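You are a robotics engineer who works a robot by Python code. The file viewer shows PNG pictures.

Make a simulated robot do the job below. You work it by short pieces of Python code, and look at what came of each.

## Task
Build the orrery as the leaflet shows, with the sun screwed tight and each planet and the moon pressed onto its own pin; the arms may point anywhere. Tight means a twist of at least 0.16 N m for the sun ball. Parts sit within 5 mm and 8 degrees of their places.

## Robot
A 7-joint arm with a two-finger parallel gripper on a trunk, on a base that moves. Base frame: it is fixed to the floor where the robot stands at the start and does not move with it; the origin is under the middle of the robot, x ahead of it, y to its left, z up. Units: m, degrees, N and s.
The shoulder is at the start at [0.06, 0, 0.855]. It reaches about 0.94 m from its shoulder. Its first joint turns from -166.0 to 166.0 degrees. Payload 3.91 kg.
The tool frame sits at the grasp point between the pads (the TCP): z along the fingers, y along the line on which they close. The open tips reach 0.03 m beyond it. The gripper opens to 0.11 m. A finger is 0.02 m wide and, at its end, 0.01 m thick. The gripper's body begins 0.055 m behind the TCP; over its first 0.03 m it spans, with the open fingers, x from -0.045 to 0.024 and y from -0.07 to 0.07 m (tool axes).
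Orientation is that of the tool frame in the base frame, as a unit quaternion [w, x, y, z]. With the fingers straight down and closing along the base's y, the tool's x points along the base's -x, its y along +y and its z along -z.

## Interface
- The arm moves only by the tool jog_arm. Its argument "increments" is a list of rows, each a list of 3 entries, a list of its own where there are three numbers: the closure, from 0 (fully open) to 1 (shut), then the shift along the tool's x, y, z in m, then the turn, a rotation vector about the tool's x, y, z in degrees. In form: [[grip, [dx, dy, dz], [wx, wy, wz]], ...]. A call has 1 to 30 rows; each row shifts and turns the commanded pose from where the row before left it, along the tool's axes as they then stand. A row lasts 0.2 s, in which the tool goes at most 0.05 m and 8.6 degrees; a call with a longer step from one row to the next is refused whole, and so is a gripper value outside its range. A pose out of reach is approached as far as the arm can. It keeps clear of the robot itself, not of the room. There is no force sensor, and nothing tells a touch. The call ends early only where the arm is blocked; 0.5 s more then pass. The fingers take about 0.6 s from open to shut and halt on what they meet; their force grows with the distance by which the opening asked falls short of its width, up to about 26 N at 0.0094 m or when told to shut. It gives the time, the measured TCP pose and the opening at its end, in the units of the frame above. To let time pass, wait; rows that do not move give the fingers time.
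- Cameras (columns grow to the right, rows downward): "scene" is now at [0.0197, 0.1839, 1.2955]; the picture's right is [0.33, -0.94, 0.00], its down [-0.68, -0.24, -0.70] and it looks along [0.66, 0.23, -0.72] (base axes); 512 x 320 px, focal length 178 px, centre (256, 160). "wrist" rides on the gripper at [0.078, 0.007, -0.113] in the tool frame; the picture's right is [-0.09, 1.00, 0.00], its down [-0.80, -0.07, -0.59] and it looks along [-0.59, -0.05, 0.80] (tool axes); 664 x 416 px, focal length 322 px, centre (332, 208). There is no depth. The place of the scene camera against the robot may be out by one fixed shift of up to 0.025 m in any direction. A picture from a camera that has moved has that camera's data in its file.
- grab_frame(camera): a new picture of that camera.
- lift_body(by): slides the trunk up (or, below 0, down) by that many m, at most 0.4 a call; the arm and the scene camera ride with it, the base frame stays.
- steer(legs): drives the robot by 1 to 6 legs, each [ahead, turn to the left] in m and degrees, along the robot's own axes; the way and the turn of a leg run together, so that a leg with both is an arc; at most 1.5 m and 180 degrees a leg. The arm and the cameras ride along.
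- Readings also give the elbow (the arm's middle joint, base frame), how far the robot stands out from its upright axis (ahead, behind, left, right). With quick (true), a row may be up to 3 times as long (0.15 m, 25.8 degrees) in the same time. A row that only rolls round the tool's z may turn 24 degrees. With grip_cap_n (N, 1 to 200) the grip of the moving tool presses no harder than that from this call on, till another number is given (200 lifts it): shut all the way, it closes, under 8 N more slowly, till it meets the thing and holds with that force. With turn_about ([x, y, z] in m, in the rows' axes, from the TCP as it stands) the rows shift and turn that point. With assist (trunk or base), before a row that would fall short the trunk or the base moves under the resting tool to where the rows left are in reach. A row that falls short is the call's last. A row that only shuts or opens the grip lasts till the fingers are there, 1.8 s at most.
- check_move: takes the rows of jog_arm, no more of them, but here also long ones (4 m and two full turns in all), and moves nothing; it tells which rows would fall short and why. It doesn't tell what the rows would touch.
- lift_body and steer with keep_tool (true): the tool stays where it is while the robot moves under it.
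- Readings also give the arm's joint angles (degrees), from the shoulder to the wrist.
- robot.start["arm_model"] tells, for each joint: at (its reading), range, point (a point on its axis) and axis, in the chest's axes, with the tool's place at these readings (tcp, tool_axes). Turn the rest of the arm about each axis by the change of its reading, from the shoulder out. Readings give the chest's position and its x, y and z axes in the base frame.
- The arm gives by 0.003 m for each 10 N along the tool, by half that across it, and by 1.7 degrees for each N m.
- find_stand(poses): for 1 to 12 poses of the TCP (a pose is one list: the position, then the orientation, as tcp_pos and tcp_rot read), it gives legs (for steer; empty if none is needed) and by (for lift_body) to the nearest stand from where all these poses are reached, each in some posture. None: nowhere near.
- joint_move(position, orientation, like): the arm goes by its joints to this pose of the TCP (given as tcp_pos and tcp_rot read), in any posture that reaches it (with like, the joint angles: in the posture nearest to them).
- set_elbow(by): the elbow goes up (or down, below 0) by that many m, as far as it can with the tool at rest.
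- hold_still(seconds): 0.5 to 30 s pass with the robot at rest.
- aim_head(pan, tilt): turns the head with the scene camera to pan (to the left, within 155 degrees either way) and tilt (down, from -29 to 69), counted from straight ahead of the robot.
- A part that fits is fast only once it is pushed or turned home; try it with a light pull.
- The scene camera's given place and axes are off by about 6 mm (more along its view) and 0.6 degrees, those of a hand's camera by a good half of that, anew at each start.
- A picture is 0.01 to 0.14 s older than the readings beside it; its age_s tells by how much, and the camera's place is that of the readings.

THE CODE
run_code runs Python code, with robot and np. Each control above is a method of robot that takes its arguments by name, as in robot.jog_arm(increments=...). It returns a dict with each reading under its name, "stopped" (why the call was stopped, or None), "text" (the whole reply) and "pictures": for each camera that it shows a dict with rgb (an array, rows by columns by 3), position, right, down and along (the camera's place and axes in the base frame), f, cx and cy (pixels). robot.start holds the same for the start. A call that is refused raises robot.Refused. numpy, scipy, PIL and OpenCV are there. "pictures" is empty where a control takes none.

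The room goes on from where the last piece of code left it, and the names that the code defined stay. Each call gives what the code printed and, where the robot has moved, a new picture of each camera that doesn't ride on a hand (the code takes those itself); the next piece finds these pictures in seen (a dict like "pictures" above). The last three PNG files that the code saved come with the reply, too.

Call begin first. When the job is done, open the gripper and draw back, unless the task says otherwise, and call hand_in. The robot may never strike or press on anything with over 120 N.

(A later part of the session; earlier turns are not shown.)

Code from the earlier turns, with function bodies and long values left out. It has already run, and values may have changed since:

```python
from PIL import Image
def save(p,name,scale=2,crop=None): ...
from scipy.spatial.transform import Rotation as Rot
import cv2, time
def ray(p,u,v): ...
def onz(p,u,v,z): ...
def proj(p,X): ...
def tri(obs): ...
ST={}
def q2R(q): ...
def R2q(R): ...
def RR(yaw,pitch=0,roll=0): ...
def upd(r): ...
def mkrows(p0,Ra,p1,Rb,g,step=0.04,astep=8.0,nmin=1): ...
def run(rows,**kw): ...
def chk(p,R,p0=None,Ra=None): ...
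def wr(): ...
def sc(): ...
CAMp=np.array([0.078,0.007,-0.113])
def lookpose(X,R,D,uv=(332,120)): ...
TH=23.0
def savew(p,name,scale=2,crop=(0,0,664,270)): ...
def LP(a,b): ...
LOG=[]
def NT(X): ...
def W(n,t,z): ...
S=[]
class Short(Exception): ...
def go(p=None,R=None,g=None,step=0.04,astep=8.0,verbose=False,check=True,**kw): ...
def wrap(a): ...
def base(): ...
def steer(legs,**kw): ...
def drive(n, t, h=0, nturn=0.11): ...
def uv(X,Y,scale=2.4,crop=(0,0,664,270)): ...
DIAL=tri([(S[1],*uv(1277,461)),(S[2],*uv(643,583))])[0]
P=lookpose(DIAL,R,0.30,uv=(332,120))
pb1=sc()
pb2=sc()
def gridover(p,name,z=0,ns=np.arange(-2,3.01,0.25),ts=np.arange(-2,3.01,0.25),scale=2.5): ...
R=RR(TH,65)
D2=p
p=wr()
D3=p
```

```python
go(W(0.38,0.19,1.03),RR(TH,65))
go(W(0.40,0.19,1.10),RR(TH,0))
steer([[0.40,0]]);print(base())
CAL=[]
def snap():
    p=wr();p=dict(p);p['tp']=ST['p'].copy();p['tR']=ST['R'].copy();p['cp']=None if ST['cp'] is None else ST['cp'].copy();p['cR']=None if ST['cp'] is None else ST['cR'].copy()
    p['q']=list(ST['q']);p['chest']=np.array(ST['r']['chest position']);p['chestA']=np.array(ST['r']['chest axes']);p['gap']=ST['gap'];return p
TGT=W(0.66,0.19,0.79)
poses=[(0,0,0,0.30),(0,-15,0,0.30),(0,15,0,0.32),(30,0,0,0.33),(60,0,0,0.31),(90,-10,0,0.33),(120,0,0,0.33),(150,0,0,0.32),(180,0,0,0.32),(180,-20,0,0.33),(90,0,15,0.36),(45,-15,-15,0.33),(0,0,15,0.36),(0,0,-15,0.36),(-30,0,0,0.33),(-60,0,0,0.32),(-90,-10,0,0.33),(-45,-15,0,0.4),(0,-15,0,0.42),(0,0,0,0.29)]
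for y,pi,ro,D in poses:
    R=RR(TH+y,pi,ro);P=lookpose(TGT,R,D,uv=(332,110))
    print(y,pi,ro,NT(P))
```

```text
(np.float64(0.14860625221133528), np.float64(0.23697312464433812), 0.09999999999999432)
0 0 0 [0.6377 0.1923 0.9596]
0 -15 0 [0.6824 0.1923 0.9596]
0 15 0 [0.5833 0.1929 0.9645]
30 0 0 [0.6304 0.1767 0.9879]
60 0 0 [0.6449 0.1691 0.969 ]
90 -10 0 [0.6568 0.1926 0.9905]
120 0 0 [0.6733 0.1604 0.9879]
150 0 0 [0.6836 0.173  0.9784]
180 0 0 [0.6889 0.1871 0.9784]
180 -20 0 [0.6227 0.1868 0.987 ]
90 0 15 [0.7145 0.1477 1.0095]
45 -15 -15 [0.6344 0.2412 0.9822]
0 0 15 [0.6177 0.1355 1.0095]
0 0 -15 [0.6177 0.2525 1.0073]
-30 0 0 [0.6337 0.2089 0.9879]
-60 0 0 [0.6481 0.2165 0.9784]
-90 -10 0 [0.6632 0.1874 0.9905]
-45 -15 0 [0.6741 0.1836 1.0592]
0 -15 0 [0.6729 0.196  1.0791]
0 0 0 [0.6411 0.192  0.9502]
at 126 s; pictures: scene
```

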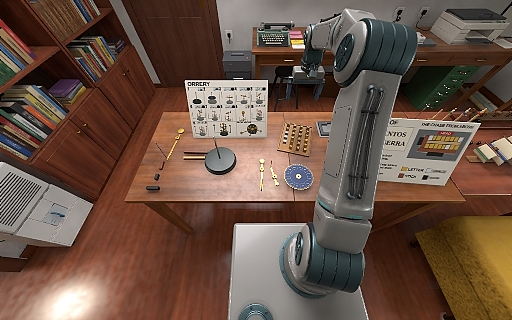

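```python
go(W(0.62,0.19,1.05),RR(TH,0))
for y,pi,ro,D in poses:
    R=RR(TH+y,pi,ro);P=lookpose(TGT,R,D,uv=(332,110))
    try:
        if abs(y)==180 and 0: pass
        go(P,R);CAL.append(snap());print(y,pi,ro,ST['q'],LOG[-1][2],LOG[-1][3])
    except Short as e:
        print(y,pi,ro,str(e)[:200])
ims=[np.rot90(c['rgb'][:260],2) for c in CAL]
while len(ims)%4: ims.append(np.zeros_like(ims[0]))
Image.fromarray(np.vstack([np.hstack(ims[i:i+4]) for i in range(0,len(ims),4)])).resize((1600,int(1600/2656*260*len(ims)/4))).save('a.png')
```

```text
0 0 0 [14.1, 30.1, 9.3, 118.4, -8.4, 32.3, 1.4] [-0.0002  0.0009  0.0008] [-0.0457  0.2246 -0.1554]
0 -15 0 [11.6, 41.0, 8.8, 98.1, -7.9, 56.7, 1.3] [0.0002 0.0009 0.0016] [ 0.192   0.1589 -0.117 ]
0 15 0 [16.6, 20.8, 9.1, 138.2, -8.7, 6.3, 0.2] [0.0004 0.0004 0.0012] [ 0.145  -0.1057 -0.0504]
30 0 0 [26.9, 27.6, 21.9, 118.8, -16.5, 36.4, -23.8] [ 0.     -0.0006  0.0004] [0.2052 0.1023 0.1301]
60 0 0 [31.6, 32.7, 27.5, 116.3, -24.4, 36.4, -47.9] [ 0.0008  0.001  -0.0005] [ 0.2378 -0.0958  0.1052]
90 -10 0 [25.3, 31.6, 29.1, 114.3, -36.7, 43.9, -61.4] [0.0017 0.0002 0.0001] [ 0.0864  0.3128 -0.0197]
120 0 0 [41.5, 37.6, 41.3, 110.0, -34.0, 45.5, -101.4] [ 0.0001 -0.0012  0.0006] [0.1813 0.1809 0.0577]
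150 0 0 [43.6, 42.5, 47.6, 108.4, -41.6, 48.5, -123.8] [0.0001 0.     0.0007] [ 0.1284  0.2218 -0.2241]
180 0 0 [45.4, 45.8, 53.5, 108.0, -47.3, 51.5, -147.9] [-0.0001  0.0003  0.0004] [ 0.1352 -0.0895 -0.1554]
180 -20 0 [47.4, 26.8, 44.4, 133.9, -71.0, 16.0, -121.8] [ 0.0004 -0.0002 -0.0031] [ 0.2398 -0.1637 -0.2382]
90 0 15 [32.4, 45.7, 35.3, 87.9, -26.5, 70.8, -79.5] [ 0.0021 -0.0006  0.0009] [ 0.0921  0.1917 -0.1446]
45 -15 -15 [3.1, 29.4, 15.2, 118.7, -42.0, 44.3, -2.9] [ 0.0011 -0.0008 -0.0007] [ 0.4836 -0.3456  0.0744]
0 0 15 [41.6, 27.8, 25.1, 116.1, 4.5, 43.2, -21.8] [ 0.0025  0.0017 -0.0004] [ 0.288  -0.1811  0.014 ]
0 0 -15 [-0.1, 23.8, 9.9, 120.7, -28.5, 41.8, 31.7] [ 0.0031 -0.0008 -0.0023] [ 0.1977  0.1487 -0.0934]
-30 0 0 [13.3, 26.4, 10.8, 118.7, -7.9, 35.6, 33.1] [0.0019 0.0014 0.0002] [ 0.1214  0.1074 -0.2241]
-60 0 0 [5.5, 28.7, 2.7, 116.4, -2.0, 35.1, 58.5] [ 0.0002  0.0011 -0.0002] [0.1814 0.181  0.2751]
-90 -10 0 [12.7, 29.8, 1.8, 111.6, 14.1, 41.4, 68.4] [ 0.0007 -0.0006  0.0015] [ 0.3182  0.1278 -0.3168]
-45 -15 0 [19.6, 29.9, 11.9, 98.9, 3.5, 63.6, 34.8] [ 0.0014  0.0015 -0.0011] [ 0.1613 -0.2742 -0.2452]
0 -15 0 [18.7, 30.0, 18.5, 95.9, -9.6, 70.7, 3.2] [0.0012 0.0004 0.0012] [ 0.3033  0.1815 -0.1316]
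0 0 0 [19.2, 32.5, 15.8, 118.2, -15.5, 31.4, 7.6] [-0.0008  0.0015 -0.002 ] [0.2683 0.4053 0.0692]
at 155 s; pictures: scene, a.png
```

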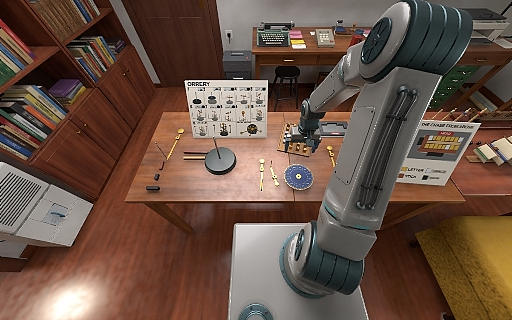

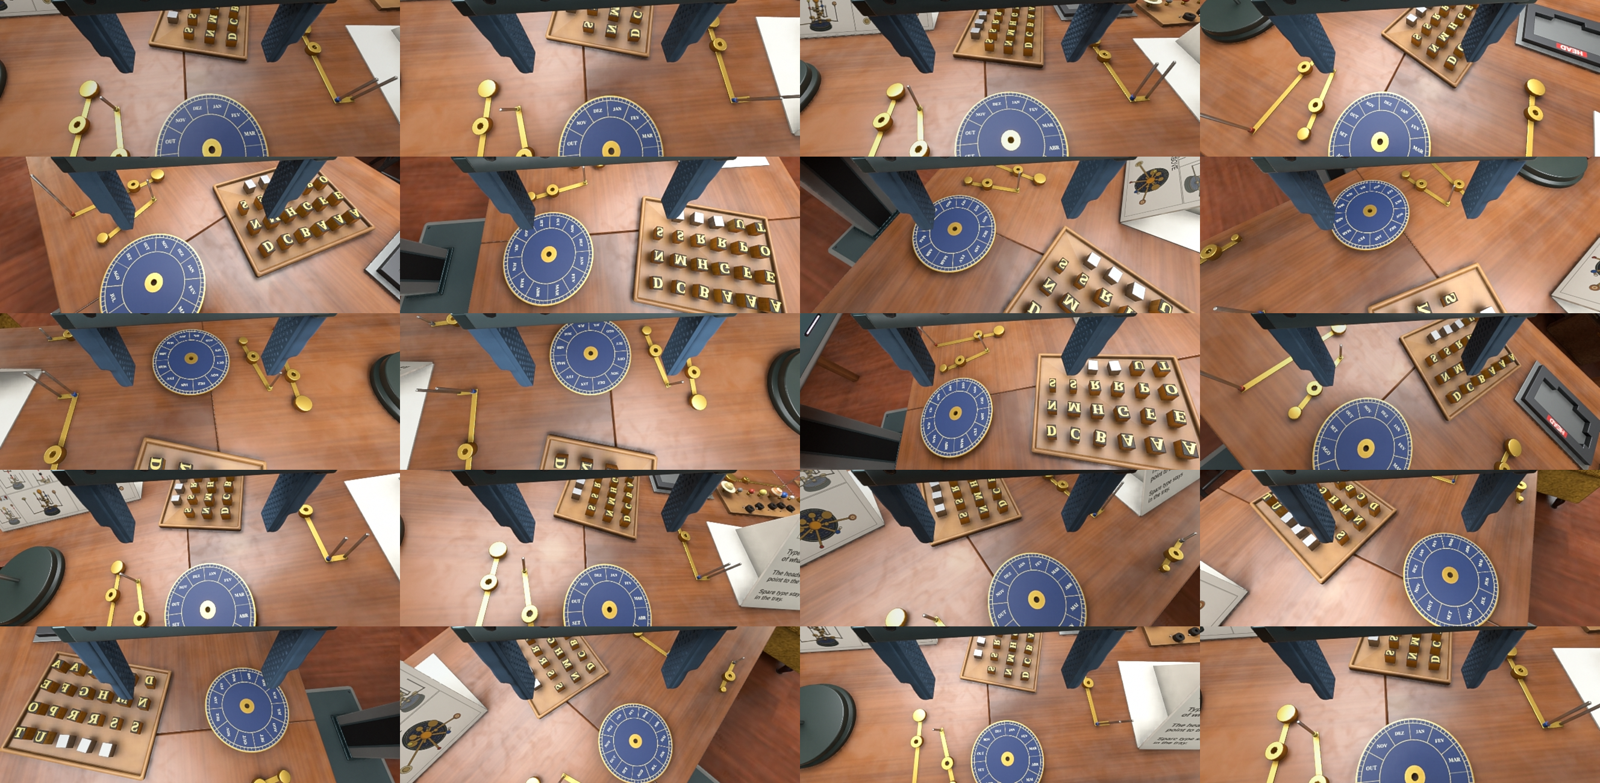

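```python
from scipy.optimize import least_squares
from scipy.sparse import lil_matrix
MASK=np.full((416,664),255,np.uint8)
cv2.fillPoly(MASK,[np.array([[0,250],[85,250],[120,240],[165,180],[205,148],[228,148],[238,190],[212,250],[462,228],[434,172],[440,130],[468,130],[505,160],[560,228],[590,228],[664,330],[664,416],[0,416]],np.int32)],0)
MASK[225:]=0
sift=cv2.SIFT_create(contrastThreshold=0.012,enable_precise_upscale=True)
def feats(p,mask=None):
    g=cv2.cvtColor(p['rgb'],cv2.COLOR_RGB2GRAY)
    k,d=sift.detectAndCompute(g,MASK if mask is None else mask)
    d=np.sqrt(d/(d.sum(1,keepdims=True)+1e-9))
    return np.array([x.pt for x in k])+0.5,d.astype(np.float32),np.array([x.size for x in k])
F=[feats(c) for c in CAL];print([len(f[0]) for f in F])
def rays(p,U):
    d=p['along'][None]+np.outer((U[:,0]-p['cx'])/p['f'],p['right'])+np.outer((U[:,1]-p['cy'])/p['f'],p['down'])
    return d/np.linalg.norm(d,axis=1,keepdims=True)
def tri2(pa,Ua,pb,Ub):
    da=rays(pa,Ua);db=rays(pb,Ub);w0=pa['position']-pb['position']
    b=(da*db).sum(1);d=da@w0;e=db@w0;den=1-b*b+1e-12
    sa=(b*e-d)/den;sb=(e-b*d)/den
    A=pa['position']+da*sa[:,None];Bq=pb['position']+db*sb[:,None]
    return (A+Bq)/2,np.linalg.norm(A-Bq,axis=1)
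bf=cv2.BFMatcher()
par={}
def find(a):
    while par.setdefault(a,a)!=a: a=par[a]
    return a
for i in range(len(CAL)):
    for j in range(i+1,len(CAL)):
        m=bf.knnMatch(F[i][1],F[j][1],k=2)
        m=[a for a,b in m if a.distance<0.7*b.distance]
        if not m: continue
        ia=np.array([a.queryIdx for a in m]);ib=np.array([a.trainIdx for a in m])
        X,d=tri2(CAL[i],F[i][0][ia],CAL[j],F[j][0][ib])
        ok=(d<0.008)&(abs(X[:,2]-0.80)<0.05)&(F[i][2][ia]<8)
        for a,b in zip(ia[ok],ib[ok]): par[find((i,a))]=find((j,b))
tr={}
for a in list(par): tr.setdefault(find(a),[]).append(a)
tracks=[t for t in tr.values() if len(t)>=3 and len(set(i for i,_ in t))==len(t)]
print(len(tracks),np.bincount([i for t in tracks for i,_ in t]))
```

```text
[407, 446, 600, 622, 733, 907, 670, 544, 491, 439, 890, 673, 638, 693, 592, 680, 747, 798, 633, 440]
394 [102 115  96 114  86  92  92  74  89 103  79 103  96 106 104 101  95 110 132 111]
at 155 s; pictures: none, as the robot has not moved
```

```python
def camR(p): return np.stack([p['right'],p['down'],p['along']],1)
N=len(CAL)
def solveBA(tracks,freef=False,src='cmd'):
    oi=np.array([i for t in tracks for i,_ in t]);oj=np.array([k for k,t in enumerate(tracks) for _ in t]);ou=np.array([F[i][0][a] for t in tracks for i,a in t])
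    X0=np.array([tri([(CAL[i],*F[i][0][a]) for i,a in t])[0] for t in tracks])
    if src=='cmd':
        TP=np.array([c['cp'] for c in CAL]);TRm=np.array([c['cR'] for c in CAL]);sp,sr=0.0007,np.radians(0.15)
    else:
        TP=np.array([c['tp'] for c in CAL]);TRm=np.array([c['tR'] for c in CAL]);sp,sr=0.0009,np.radians(0.1)
    def unpack(x):
        he=x[:6];f=x[6];k1=x[7];d=x[8:8+6*N].reshape(N,6);X=x[8+6*N:].reshape(-1,3)
        return he,f,k1,d,X
    def res(x):
        he,f,k1,d,X=unpack(x)
        Rt=Rot.from_rotvec(d[:,3:]).as_matrix()@TRm;Pt=TP+d[:,:3]
        Rc=Rt@(CAMR0@Rot.from_rotvec(he[3:]).as_matrix());Pc=Pt+Rt@(CAMp0+he[:3])
        Y=np.einsum('nji,nj->ni',Rc[oi],X[oj]-Pc[oi]);xy=Y[:,:2]/Y[:,2:]
        xy=xy*(1+k1*(xy**2).sum(1,keepdims=True))
        r=(xy*(321.7+f)+[332,208]-ou)/0.3
        return np.concatenate([r.ravel(),(d/[sp,sp,sp,sr,sr,sr]).ravel(),[f/(5 if freef else 0.01),k1/(0.1 if freef else 1e-5)],he/[.005,.005,.005,.01,.01,.01]])
    x0=np.concatenate([np.zeros(8+6*N),X0.ravel()])
    M=len(oi);Sp=lil_matrix((2*M+6*N+8,len(x0)),dtype=int)
    for a in range(2):
        rows=np.arange(M)*2+a
        for c in range(8): Sp[rows,c]=1
        for c in range(6): Sp[rows,8+6*oi+c]=1
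        for c in range(3): Sp[rows,8+6*N+3*oj+c]=1
    for c in range(6*N): Sp[2*M+c,8+c]=1
    Sp[2*M+6*N,6]=1;Sp[2*M+6*N+1,7]=1
    for c in range(6): Sp[2*M+6*N+2+c,c]=1
    from scipy.optimize._numdiff import approx_derivative,group_columns
    import scipy.sparse as sps, scipy.sparse.linalg as spl
    grp=group_columns(Sp);x=x0
    for it in range(15):
        r=res(x);J=approx_derivative(res,x,method='2-point',abs_step=1e-7,sparsity=(Sp,grp))
        w=np.ones(len(r));e=np.linalg.norm(r[:2*M].reshape(-1,2),axis=1)
        w[:2*M]=np.repeat(1/(1+(e/(1.5 if it>3 else 20))**2),2)
        H=(J.T@sps.diags(w)@J).tocsc();x=x-spl.spsolve(H+1e-3*sps.eye(len(x)),J.T@(w*r))
    r=res(x);e=np.linalg.norm(r[:2*M].reshape(-1,2),axis=1)*0.3
    cov=np.linalg.inv(H.toarray()+1e-3*np.eye(len(x)));sd=np.sqrt(np.diag(cov))[:8]
    return unpack(x),e,sd
CAMp0=np.mean([c['tR'].T@(c['position']-c['tp']) for c in CAL],0);CAMR0=Rot.from_matrix([c['tR'].T@camR(c) for c in CAL]).mean().as_matrix()
print(CAMp0,np.std([c['tR'].T@(c['position']-c['tp']) for c in CAL],0))
for ff,src in [(True,'cmd'),(False,'meas'),(False,'cmd')]:
    (he,f,k1,d,X),e,sd=solveBA(tracks,ff,src)
    print(src,'he mm',he[:3]*1000,'deg',np.degrees(he[3:]),f,k1,'med err',np.median(e),'sd',sd[:3]*1000,np.degrees(sd[3:6]),sd[6:])
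    print(' pose dev std mm',d[:,:3].std(0)*1000,np.degrees(d[:,3:].std(0)))
print(np.c_[d[:,:3]*1000,np.degrees(d[:,3:]),np.array([c['tp']-c['cp'] for c in CAL])*1000].round(2))
```

```text
[ 0.0788  0.0064 -0.114 ] [0.001  0.0009 0.0011]
cmd he mm [ 1.1924  2.748  -0.9847] deg [ 0.1134 -0.5119 -0.2364] 1.4018661488766215 0.002066654800504058 med err 0.20483759463319057 sd [0.6419 0.3431 1.7513] [0.0495 0.0947 0.1429] [0.5759 0.0011]
 pose dev std mm [0.8299 0.6177 0.9222] [0.0984 0.1411 0.116 ]
meas he mm [ 0.594   2.4194 -1.1795] deg [ 0.1147 -0.5631 -0.1917] 0.0002102345287480208 2.582081108571469e-08 med err 0.20448645488407946 sd [0.7384 0.3339 2.1076] [0.0394 0.0773 0.1191] [0.01 0.  ]
 pose dev std mm [0.4907 0.6855 0.6362] [0.056  0.0443 0.0683]
cmd he mm [ 0.786   2.6048 -0.7535] deg [ 0.0992 -0.4912 -0.2475] 0.00025284871938762983 2.598298232118202e-08 med err 0.20444801025168086 sd [0.6119 0.3368 1.7448] [0.0482 0.0942 0.1427] [0.01 0.  ]
 pose dev std mm [0.8385 0.6098 0.9247] [0.0992 0.1421 0.1159]
[[-0.77  0.09  1.82 -0.15  0.17 -0.02 -0.21  0.9   0.8 ]
 [-0.23  0.54  0.65 -0.04 -0.01 -0.08  0.19  0.85  1.62]
 [-0.56 -0.4   0.37 -0.13 -0.09 -0.06  0.37  0.41  1.17]
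 [-0.   -0.38  0.11  0.1  -0.05  0.12  0.01 -0.64  0.44]
 [ 0.14  0.22 -0.54  0.07 -0.14  0.14  0.82  1.01 -0.52]
 [ 0.43 -0.5  -0.73 -0.    0.07 -0.    1.68  0.22  0.14]
 [-0.08 -0.02  0.5  -0.04  0.02  0.28  0.07 -1.17  0.64]
 [-0.54 -0.64  0.93 -0.06  0.08 -0.09  0.14  0.05  0.66]
 [-0.61 -0.24  0.09 -0.02 -0.01 -0.03 -0.07  0.3   0.36]
 [ 0.38  1.   -1.8   0.01 -0.17 -0.12  0.41 -0.21 -3.07]
 [ 0.85 -0.07  0.73 -0.1  -0.04 -0.07  2.1  -0.63  0.91]
 [ 0.39  0.39  0.06  0.16 -0.34  0.12  1.11 -0.78 -0.65]
 [ 1.   -0.35 -0.16  0.04 -0.07 -0.05  2.45  1.72 -0.39]
 [ 1.6  -1.17 -1.67  0.03  0.01  0.05  3.09 -0.82 -2.34]
 [ 0.59 -0.04  0.54  0.05  0.09 -0.13  1.85  1.38  0.24]
 [-0.34 -0.18 -0.86 -0.2   0.17  0.16  0.16  1.07 -0.24]
 [-0.16 -0.49  1.06 -0.01  0.06 -0.2   0.73 -0.58  1.54]
 [ 0.43  0.64  0.13  0.03 -0.16 -0.09  1.44  1.54 -1.12]
 [ 0.12 -0.07  0.32  0.22  0.05 -0.01  1.17  0.43  1.15]
 [-2.64  1.66 -1.55  0.06  0.34  0.08 -0.81  1.48 -1.98]]
at 155 s; pictures: none, as the robot has not moved
```

```python
(he,f,k1,d,X),e,sd=solveBA(tracks,False,'meas')
CAMp=CAMp0+he[:3];CAMR=CAMR0@Rot.from_rotvec(he[3:]).as_matrix();print(CAMp,CAMR)
def tcam(rgb=None): return dict(rgb=rgb,position=CAMp,right=CAMR[:,0],down=CAMR[:,1],along=CAMR[:,2],f=321.7,cx=332.,cy=208.)
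def grip(g,**kw):
    ST['g']=g;return upd(robot.jog_arm(increments=[[float(g),[0,0,0],[0,0,0]]],**kw))
def gapg(w): return float(np.clip(1-w/0.11,0,1))
def view(p,name,crop=(0,0,664,270),scale=2.4,pts=(),lines=(),rot=True,gain=1.0):
    x0,y0,x1,y1=crop
    im=Image.fromarray(np.clip(255*(p['rgb']/255.)**(1/gain),0,255).astype(np.uint8)).crop(crop)
    im=im.resize((int(round(im.width*scale)),int(round(im.height*scale))),Image.BICUBIC)
    if rot: im=im.rotate(180)
    a=np.array(im)
    def T(U):
        U=np.atleast_2d(U)
        V=(np.array([x1,y1])-U)*scale if rot else (U-np.array([x0,y0]))*scale
        return np.round((V-0.5)*16).astype(np.int32)
    cols=[(0,255,0),(255,0,255),(0,255,255),(255,0,0)]
    for k,L in enumerate(lines):
        if isinstance(L,tuple): L,c=L
        else: c=cols[k%4]
        cv2.polylines(a,[T(L)],False,c,1,cv2.LINE_AA,4)
    for k,U in enumerate(pts):
        for q in T(U): cv2.circle(a,tuple(int(x) for x in q),32,cols[k%4],-1,cv2.LINE_AA,4)
    if name: Image.fromarray(a).save(name)
    return a
def padlines(gap):
    return [proj(tcam(),np.array([[0.01,s*gap/2,-0.05],[0.01,s*gap/2,0.03],[-0.01,s*gap/2,0.03],[-0.01,s*gap/2,-0.05]])) for s in (1,-1)]
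go(W(0.66,0.40,1.08),RR(TH,0))
FG=[];out=[]
for wd in (0.11,0.06,0.02,0.0):
    grip(gapg(wd));p=snap();FG.append(p);print(ST['gap'])
view(FG[0],'a.png',crop=(90,110,590,260),scale=3.2,lines=padlines(FG[0]['gap']),gain=1.5)
view(FG[1],'b.png',crop=(180,110,500,260),scale=5,lines=padlines(FG[1]['gap']),gain=1.5)
Image.fromarray(np.hstack([view(FG[k],None,crop=(250,110,430,260),scale=4.4,lines=padlines(FG[k]['gap']),gain=1.5) for k in (2,3)])).save('c.png')
```

```text
[ 0.0794  0.0088 -0.1152] [[-0.0905 -0.8022 -0.5901]
 [ 0.9958 -0.0669 -0.0619]
 [ 0.0102 -0.5932  0.805 ]]
0.11
0.0605
0.0201
0.0
at 159 s; pictures: scene, a.png, b.png, c.png
```

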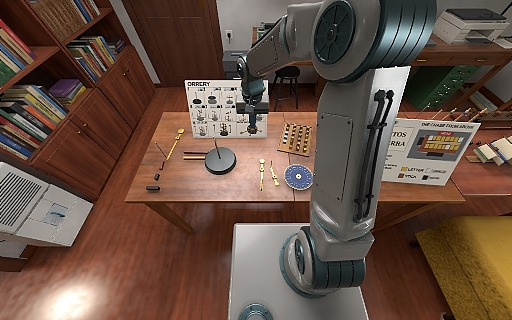

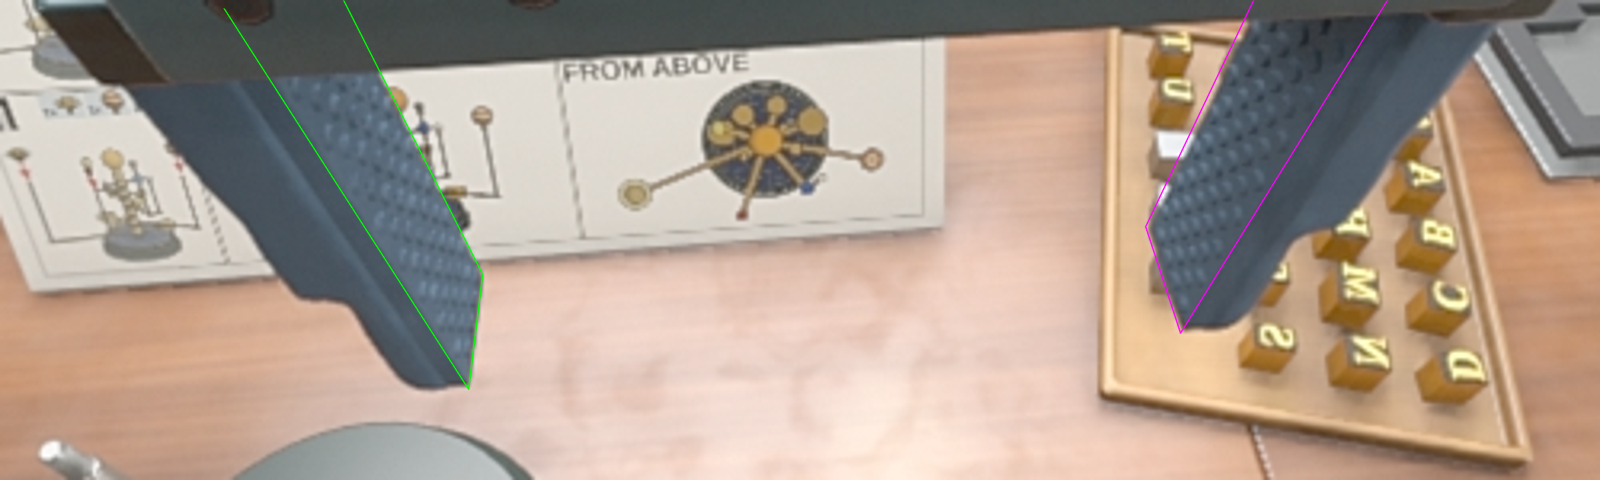

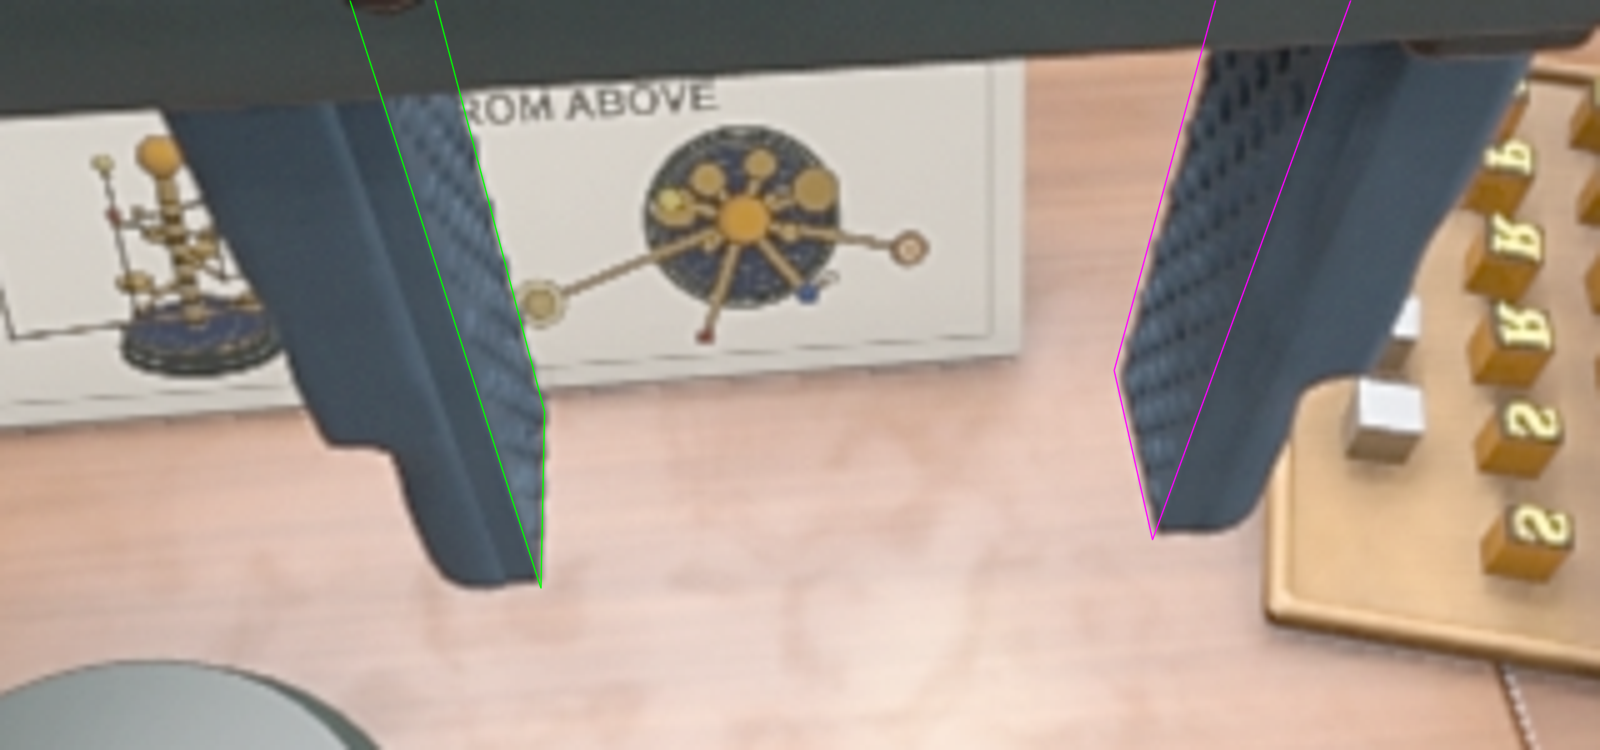

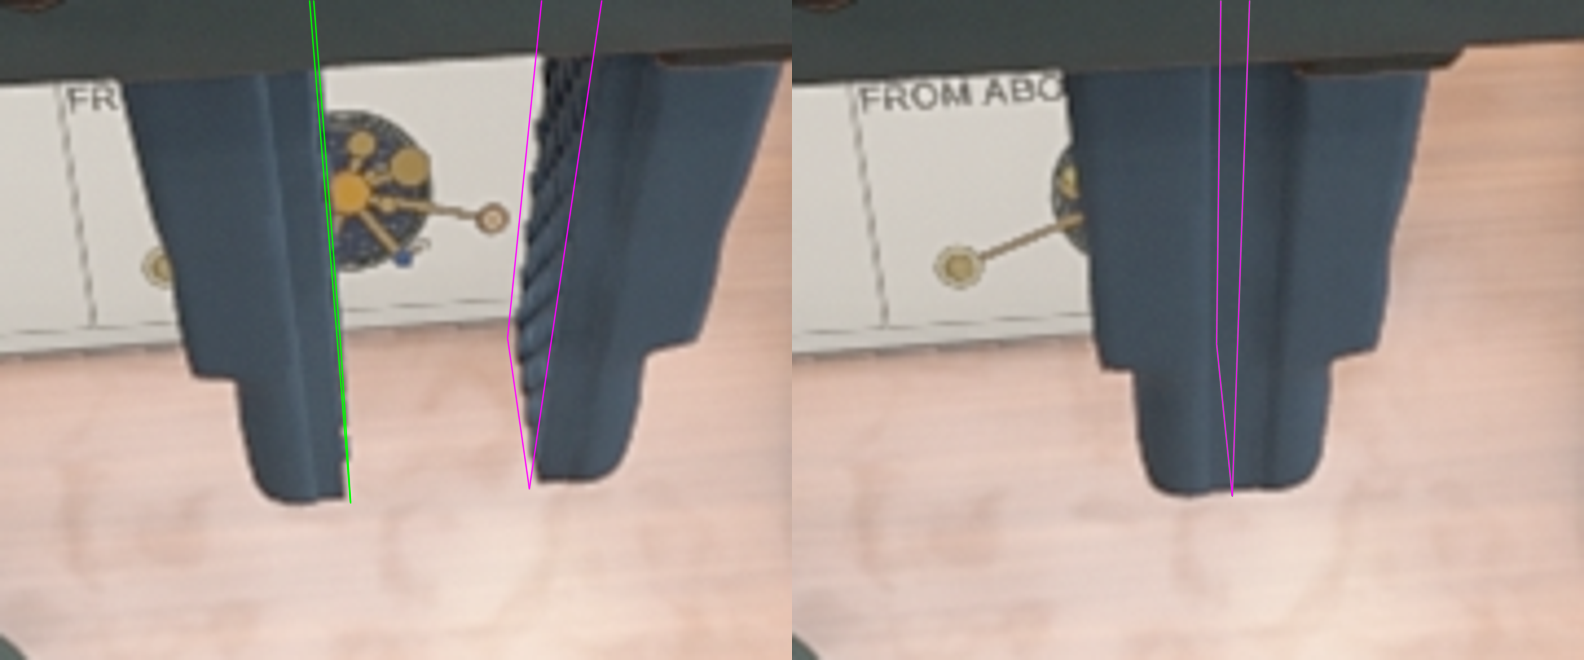

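```python
CAMp[1]=0.0091
def onplane(p,U,n,d):
    o,v=ray(p,*U);n=np.array(n,float);return o+v*(d-o@n)/(v@n)
cr=(250,110,430,260)
for X,Y in [(1180,494),(1150,480),(1141,440),(1133,372),(1100,368),(1092,280),(1065,75),(1318,470),(1333,360),(1378,348),(1392,235),(1428,72)]:
    print(onplane(tcam(),uv(X-792,Y,4.4,cr),[1,0,0],0.009))
# corrected camera from the fused readings
def fix(p):
    q=dict(p)
    if 'tR' in p:
        R=Rot.from_matrix([p['tR'],camR(p)@CAMR0.T]).mean().as_matrix()
        P=(p['tp']+p['position']-R@CAMp0)/2
    else:
        R=camR(p)@CAMR0.T;P=p['position']-R@CAMp0
    if p.get('fixed'): return p
    Rc=R@CAMR
    q.update(position=P+R@CAMp,right=Rc[:,0],down=Rc[:,1],along=Rc[:,2],P=P,R=R,fixed=True);return q
# BA points
print('z of dial pts',np.median([x[2] for x in X0] ) if 0 else '')
(he,f,k1,d,XB),e,sd=solveBA(tracks,False,'meas')
XB=XB+np.array([0,0,0]);nt=np.array([NT(x) for x in XB])
dd=np.hypot(nt[:,0]-0.583,nt[:,1]-0.187)
m=dd<0.068;print('dial z',np.median(nt[m,2]),nt[m,2].std(),m.sum())
m=(dd>0.09)&(nt[:,2]<0.785);print('table z',np.sort(nt[m,2]).round(4))
CF=[]
for c,dv in zip(CAL,d):
    R=Rot.from_rotvec(dv[3:]).as_matrix()@c['tR'];P=c['tp']+dv[:3];Rc=R@CAMR
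    q=dict(c);q.update(position=P+R@CAMp,right=Rc[:,0],down=Rc[:,1],along=Rc[:,2],P=P,R=R,fixed=True);CF.append(q)
```

```text
[0.009  0.0061 0.0306]
[0.009  0.0093 0.0265]
[0.009  0.01   0.0171]
[0.009  0.0102 0.0032]
[0.009  0.0134 0.002 ]
[ 0.009   0.0132 -0.0129]
[ 0.009   0.0134 -0.0393]
[ 0.009  -0.0093  0.0273]
[ 0.009  -0.0093  0.0037]
[ 0.009  -0.0136  0.002 ]
[ 0.009  -0.013  -0.0166]
[ 0.009  -0.0135 -0.0372]
z of dial pts 
dial z 0.7976999468173478 0.0029364347878544877 140
table z [0.7564 0.7687 0.7708 0.7732 0.7739 0.7749 0.7752 0.7752 0.7753 0.7756 0.7763 0.7767 0.7767 0.7773 0.7774 0.7777 0.7778 0.7778 0.7779 0.7781 0.7782
 0.7782 0.7783 0.7784 0.7784 0.7785 0.7785 0.7785 0.7785 0.7786 0.7786 0.7786 0.7787 0.7787 0.7787 0.7788 0.7788 0.7788 0.7788 0.7789 0.7789 0.7791
 0.7791 0.7792 0.7792 0.7792 0.7792 0.7793 0.7793 0.7793 0.7793 0.7794 0.7794 0.7794 0.7794 0.7795 0.7795 0.7795 0.7796 0.7796 0.7796 0.7796 0.7796
 0.7797 0.7797 0.7797 0.7797 0.7798 0.7798 0.7798 0.7798 0.7798 0.7799 0.7799 0.7799 0.78   0.78   0.78   0.7801 0.7801 0.7801 0.7802 0.7802 0.7802
 0.7803 0.7803 0.7803 0.7804 0.7804 0.7804 0.7805 0.7806 0.7806 0.7807 0.7807 0.7807 0.7808 0.7809 0.7809 0.7809 0.7809 0.7811 0.7811 0.7812 0.7816
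 0.7817 0.7818 0.7818 0.7818 0.782  0.782  0.782  0.7822 0.7823 0.7824 0.7825 0.7825 0.783  0.7831 0.7831 0.7833 0.7836 0.7838 0.7839 0.784  0.784
 0.7843 0.7845 0.7845 0.7846 0.7849 0.7849 0.785  0.785 ]
at 159 s; pictures: none, as the robot has not moved
```

```python
from scipy.ndimage import map_coordinates,gaussian_filter
ZT=0.780
def circ(C,r,axis=(0,0,1),n=60,a0=0,a1=360):
    axis=np.array(axis,float);axis/=np.linalg.norm(axis)
    a=np.cross(axis,[0,1,0] if abs(axis[1])<0.9 else [1,0,0]);a/=np.linalg.norm(a);b=np.cross(axis,a)
    th=np.radians(np.linspace(a0,a1,n+1))
    return np.array(C)+r*(np.outer(np.cos(th),a)+np.outer(np.sin(th),b))
def prep(p):
    if '_f' not in p: p['_f']=[gaussian_filter(p['rgb'][...,c].astype(np.float32),0.5) for c in range(3)]
    return p['_f']
def edge_search(p,U,Nn,k,sign=0):
    im=prep(p);ss=np.arange(-k-1,k+1.01,0.25)
    Q=U[:,None,:]+ss[None,:,None]*Nn[:,None,:]
    V=np.stack([map_coordinates(c,[Q[...,1]-0.5,Q[...,0]-0.5],order=1,mode='nearest') for c in im],-1)
    Gd=V[:,4:]-V[:,:-4];sm=ss[2:-2]
    G=np.linalg.norm(Gd,axis=-1)
    if sign: G=G*(np.sign(Gd.sum(-1))==sign)
    Gw=G*np.exp(-0.5*(sm/(k*1.0))**2)
    j=Gw.argmax(1);out=np.zeros(len(U));st=np.zeros(len(U))
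    for i,jj in enumerate(j):
        lo=max(0,jj-4);hi=min(len(sm),jj+5);w=np.clip(G[i,lo:hi]-0.5*G[i,jj],0,None)
        out[i]=(w*sm[lo:hi]).sum()/(w.sum()+1e-9);st[i]=G[i,jj]
    return out,st
def fingermask(gap):
    m=np.full((416,664),255,np.uint8)
    for s in (1,-1):
        for (z0,z1,th) in [(-0.05,0.004,0.0145),(0.0,0.0315,0.011)]:
            P=np.array([[x,s*(gap/2+y),z] for x in(-0.0105,0.0105) for y in(-0.0006,th) for z in(z0,z1)])
            cv2.fillConvexPoly(m,cv2.convexHull(np.round(proj(tcam(),P)-0.5).astype(np.int32)),0)
    cv2.fillPoly(m,[np.array([[0,256],[118,252],[555,229],[664,229],[664,416],[0,416]],np.int32)],0)
    return m
def fitcurves(views,model,x0,ks=(4,3,2,1.5),prior=None,minG=8,usemask=True,verbose=False):
    # model(x,p)-> list of (3D closed/open curve, sign)
    x=np.array(x0,float)
    for k in ks:
        data=[]
        for p in views:
            if usemask and '_m' not in p: p['_m']=fingermask(p.get('gap',0.11))
            for ci,(Cv,sg) in enumerate(model(x,p)):
                U=proj(p,Cv);T=np.gradient(U,axis=0);Nn=np.stack([T[:,1],-T[:,0]],1);Nn/=np.linalg.norm(Nn,axis=1,keepdims=True)+1e-12
                if sg and np.mean(((U-U.mean(0))*Nn).sum(1))<0: Nn=-Nn
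                ok=(U[:,0]>3)&(U[:,0]<p['rgb'].shape[1]-3)&(U[:,1]>3)&(U[:,1]<p['rgb'].shape[0]-3)
                if usemask: ok[ok]&=p['_m'][U[ok,1].astype(int),U[ok,0].astype(int)]>0
                o,st=edge_search(p,U,Nn,k,sg);ok&=st>minG
                data.append((p,ci,ok,U+o[:,None]*Nn,Nn,np.clip(st/40,0.2,1)))
        def res(x):
            out=[];cache={}
            for p,ci,ok,E,Nn,w in data:
                if id(p) not in cache: cache[id(p)]=model(x,p)
                out.append((((proj(p,cache[id(p)][ci][0])-E)*Nn).sum(1)*w)[ok])
            if prior is not None: out.append((x-np.array(x0))/np.array(prior))
            return np.concatenate(out)
        sol=least_squares(res,x,loss='cauchy',f_scale=max(0.3,k/4),x_scale=0.001,diff_step=None)
        x=sol.x
    r=res(x)
    if verbose: print('n',len(r),'med',np.median(abs(r)).round(2))
    return x
mdl=lambda x,p:[(circ(x[:3],x[3],n=120),0),(circ(x[:3],x[4],n=40),0),(circ(x[:3],x[5],n=24),1)]
xd=fitcurves(CF,mdl,[*W(0.5826,0.1873,0.7977),0.070,0.012,0.004],ks=(6,4,3,2,1.5),verbose=True);print(NT(xd[:3]),xd[3:])
p=CF[9];U=proj(p,xd[:3]);view(p,'a.png',crop=(int(U[0]-90),int(U[1]-70),int(U[0]+90),int(U[1]+70)),scale=6,lines=[proj(p,c) for c,_ in mdl(xd,p)])
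DC=xd[:3].copy()
for nm,q in (('b.png',fix(D2)),('c.png',fix(D3))):
    L=[proj(q,circ(DC,0.07)),proj(q,circ(DC-[0,0,0.004],0.07)),proj(q,np.array([W(0.472,0,ZT),W(0.472,0.4,ZT)]))]
    view(q,nm,crop=(200,60,464,190),scale=6,lines=L)
cr=(200,60,464,190)
for a,b in [((565,543),(549,351)),((1136,494),(1111,308))]:
    print(NT(onz(fix(D2),*uv(*a,6,cr),ZT)),NT(tri([(fix(D2),*uv(*a,6,cr)),(fix(D3),*uv(*b,6,cr))])[0]))
```

```text
n 3035 med 0.18
[0.5807 0.1828 0.7976] [0.0672 0.0121 0.0039]
[0.5627 0.2228 0.78  ] [0.5553 0.2223 0.7809]
[0.56   0.1407 0.78  ] [0.5586 0.141  0.7802]
at 159 s; pictures: a.png, b.png, c.png
```

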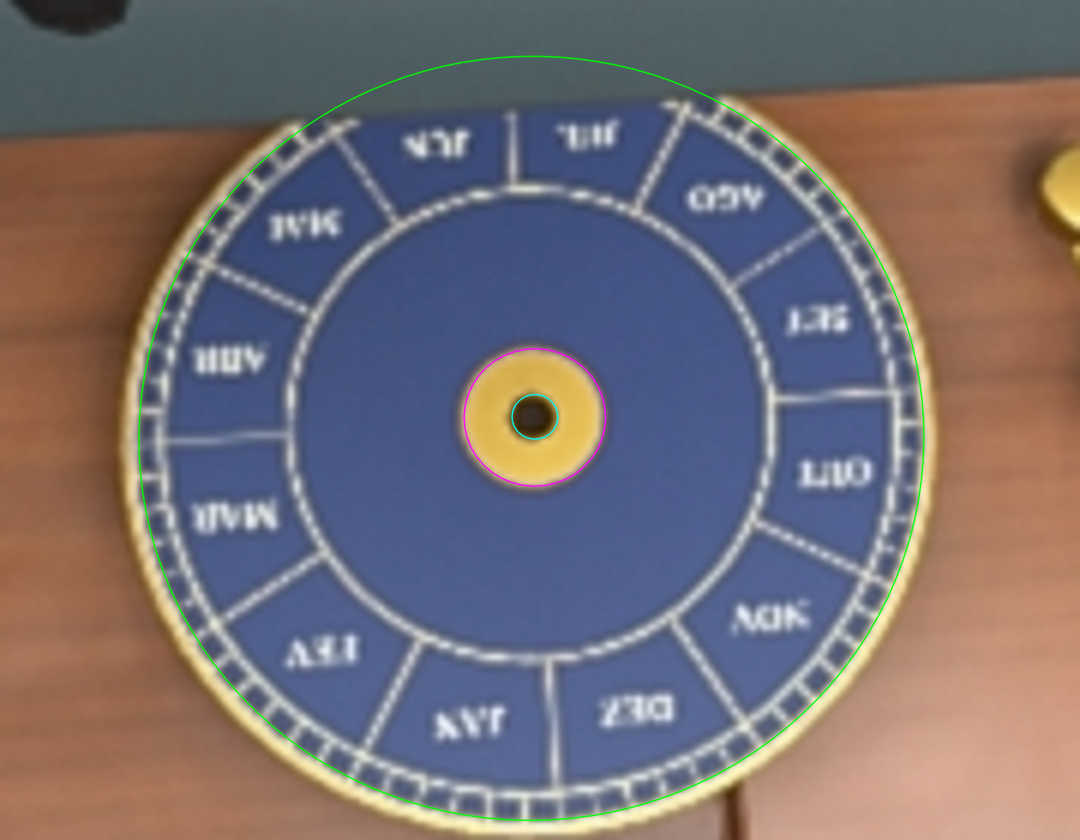

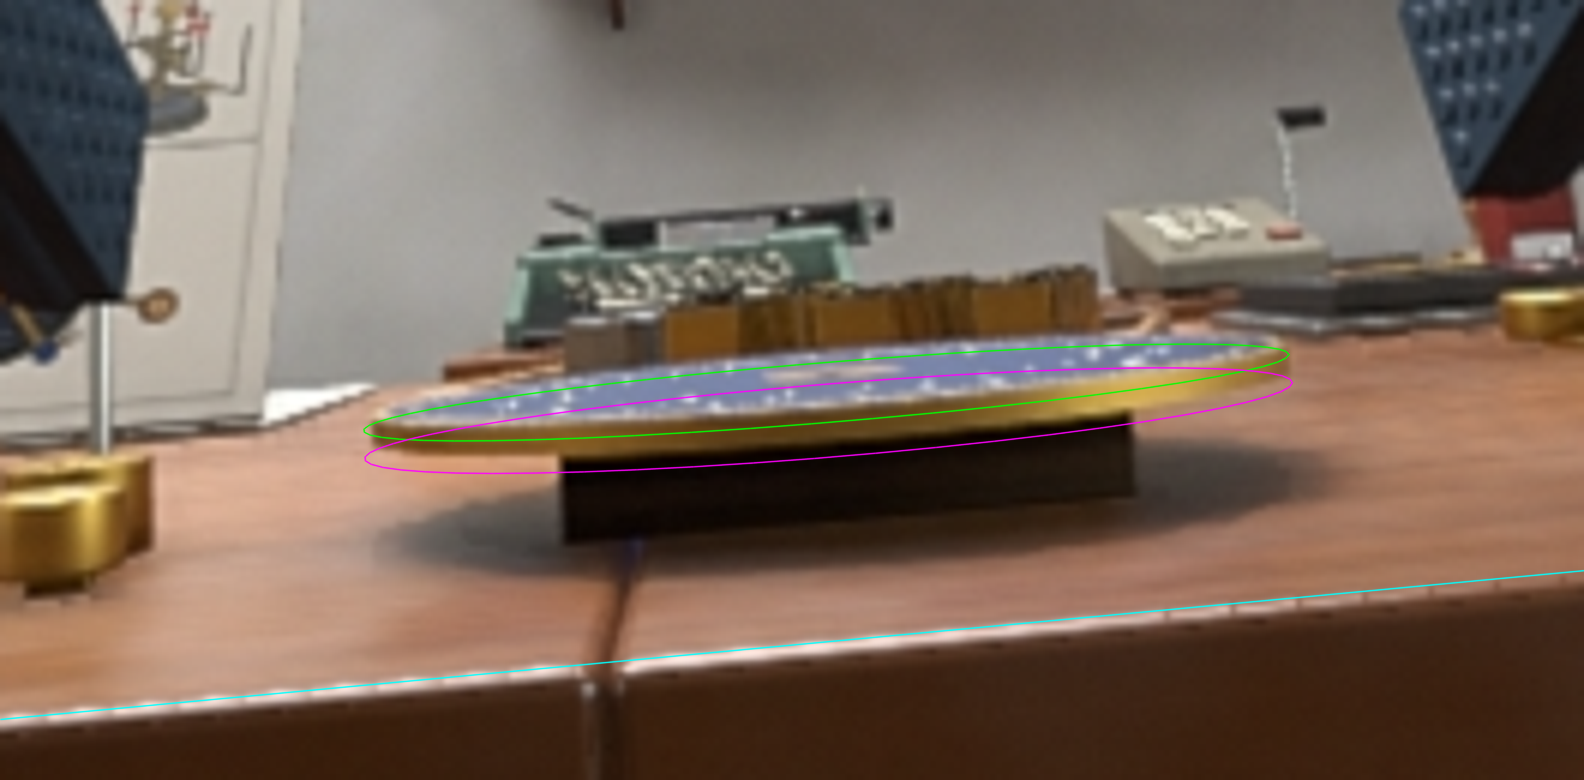

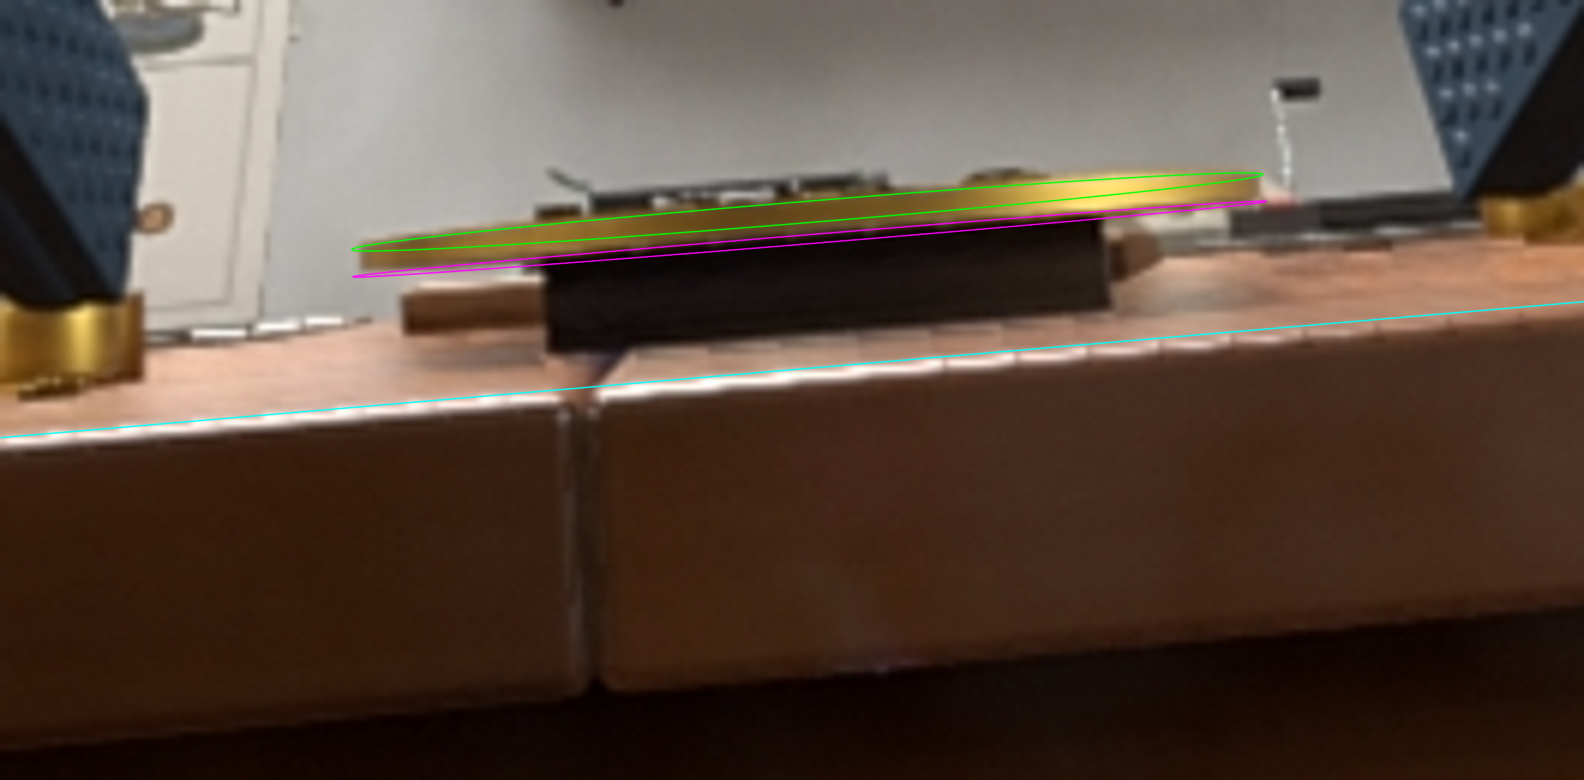

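```python
grip(0)
PT=np.array([0.4075,0.798,0.983])
go(W(0.6,0.45,1.12),RR(TH,0))
PV=[]
for y,pi,D in [(0,0,0.22),(-50,0,0.22),(50,0,0.22),(100,0,0.22),(50,35,0.22),(50,-15,0.22)]:
    R=RR(TH+y,pi);P=lookpose(PT,R,D,uv=(332,140))
    try:
        go(P,R);PV.append(fix(snap()));print(NT(P),ST['q'])
    except Short as e: print(str(e)[:300])
ims=[]
for p in PV:
    U=proj(p,PT);ims.append(view(p,None,crop=(int(U[0]-30),int(U[1]-40),int(U[0]+30),int(U[1]+30)),scale=8,pts=[U]))
while len(ims)<6: ims.append(ims[0]*0)
Image.fromarray(np.vstack([np.hstack(ims[:3]),np.hstack(ims[3:])])).save('a.png')
view(PV[0],'b.png');view(PV[4],'c.png');print([proj(p,PT) for p in PV])
```

```text
[0.6758 0.5765 1.068 ] [-20.5, 38.9, 22.8, 82.0, -15.7, 62.2, 46.2]
[0.6807 0.5846 1.068 ] [-28.8, 38.4, 10.5, 80.4, -7.2, 61.8, 90.8]
[0.6789 0.5676 1.068 ] [-12.1, 40.8, 34.6, 83.8, -24.4, 63.1, 1.5]
[0.6877 0.5642 1.068 ] [-6.5, 44.6, 44.3, 82.4, -32.6, 66.1, -44.3]
[0.6488 0.5318 1.0463] [0.3, 26.1, 34.3, 120.3, -19.7, 4.8, -3.5]
[0.6933 0.5847 1.068 ] [-23.0, 50.8, 26.2, 62.1, -21.7, 86.2, -2.6]
[array([330.1414, 134.134 ]), array([330.8051, 137.951 ]), array([334.4398, 141.3646]), array([332.0766, 142.4677]), array([334.779 , 138.4871]), array([333.6716, 139.536 ])]
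at 173 s; pictures: scene, a.png, b.png, c.png
```

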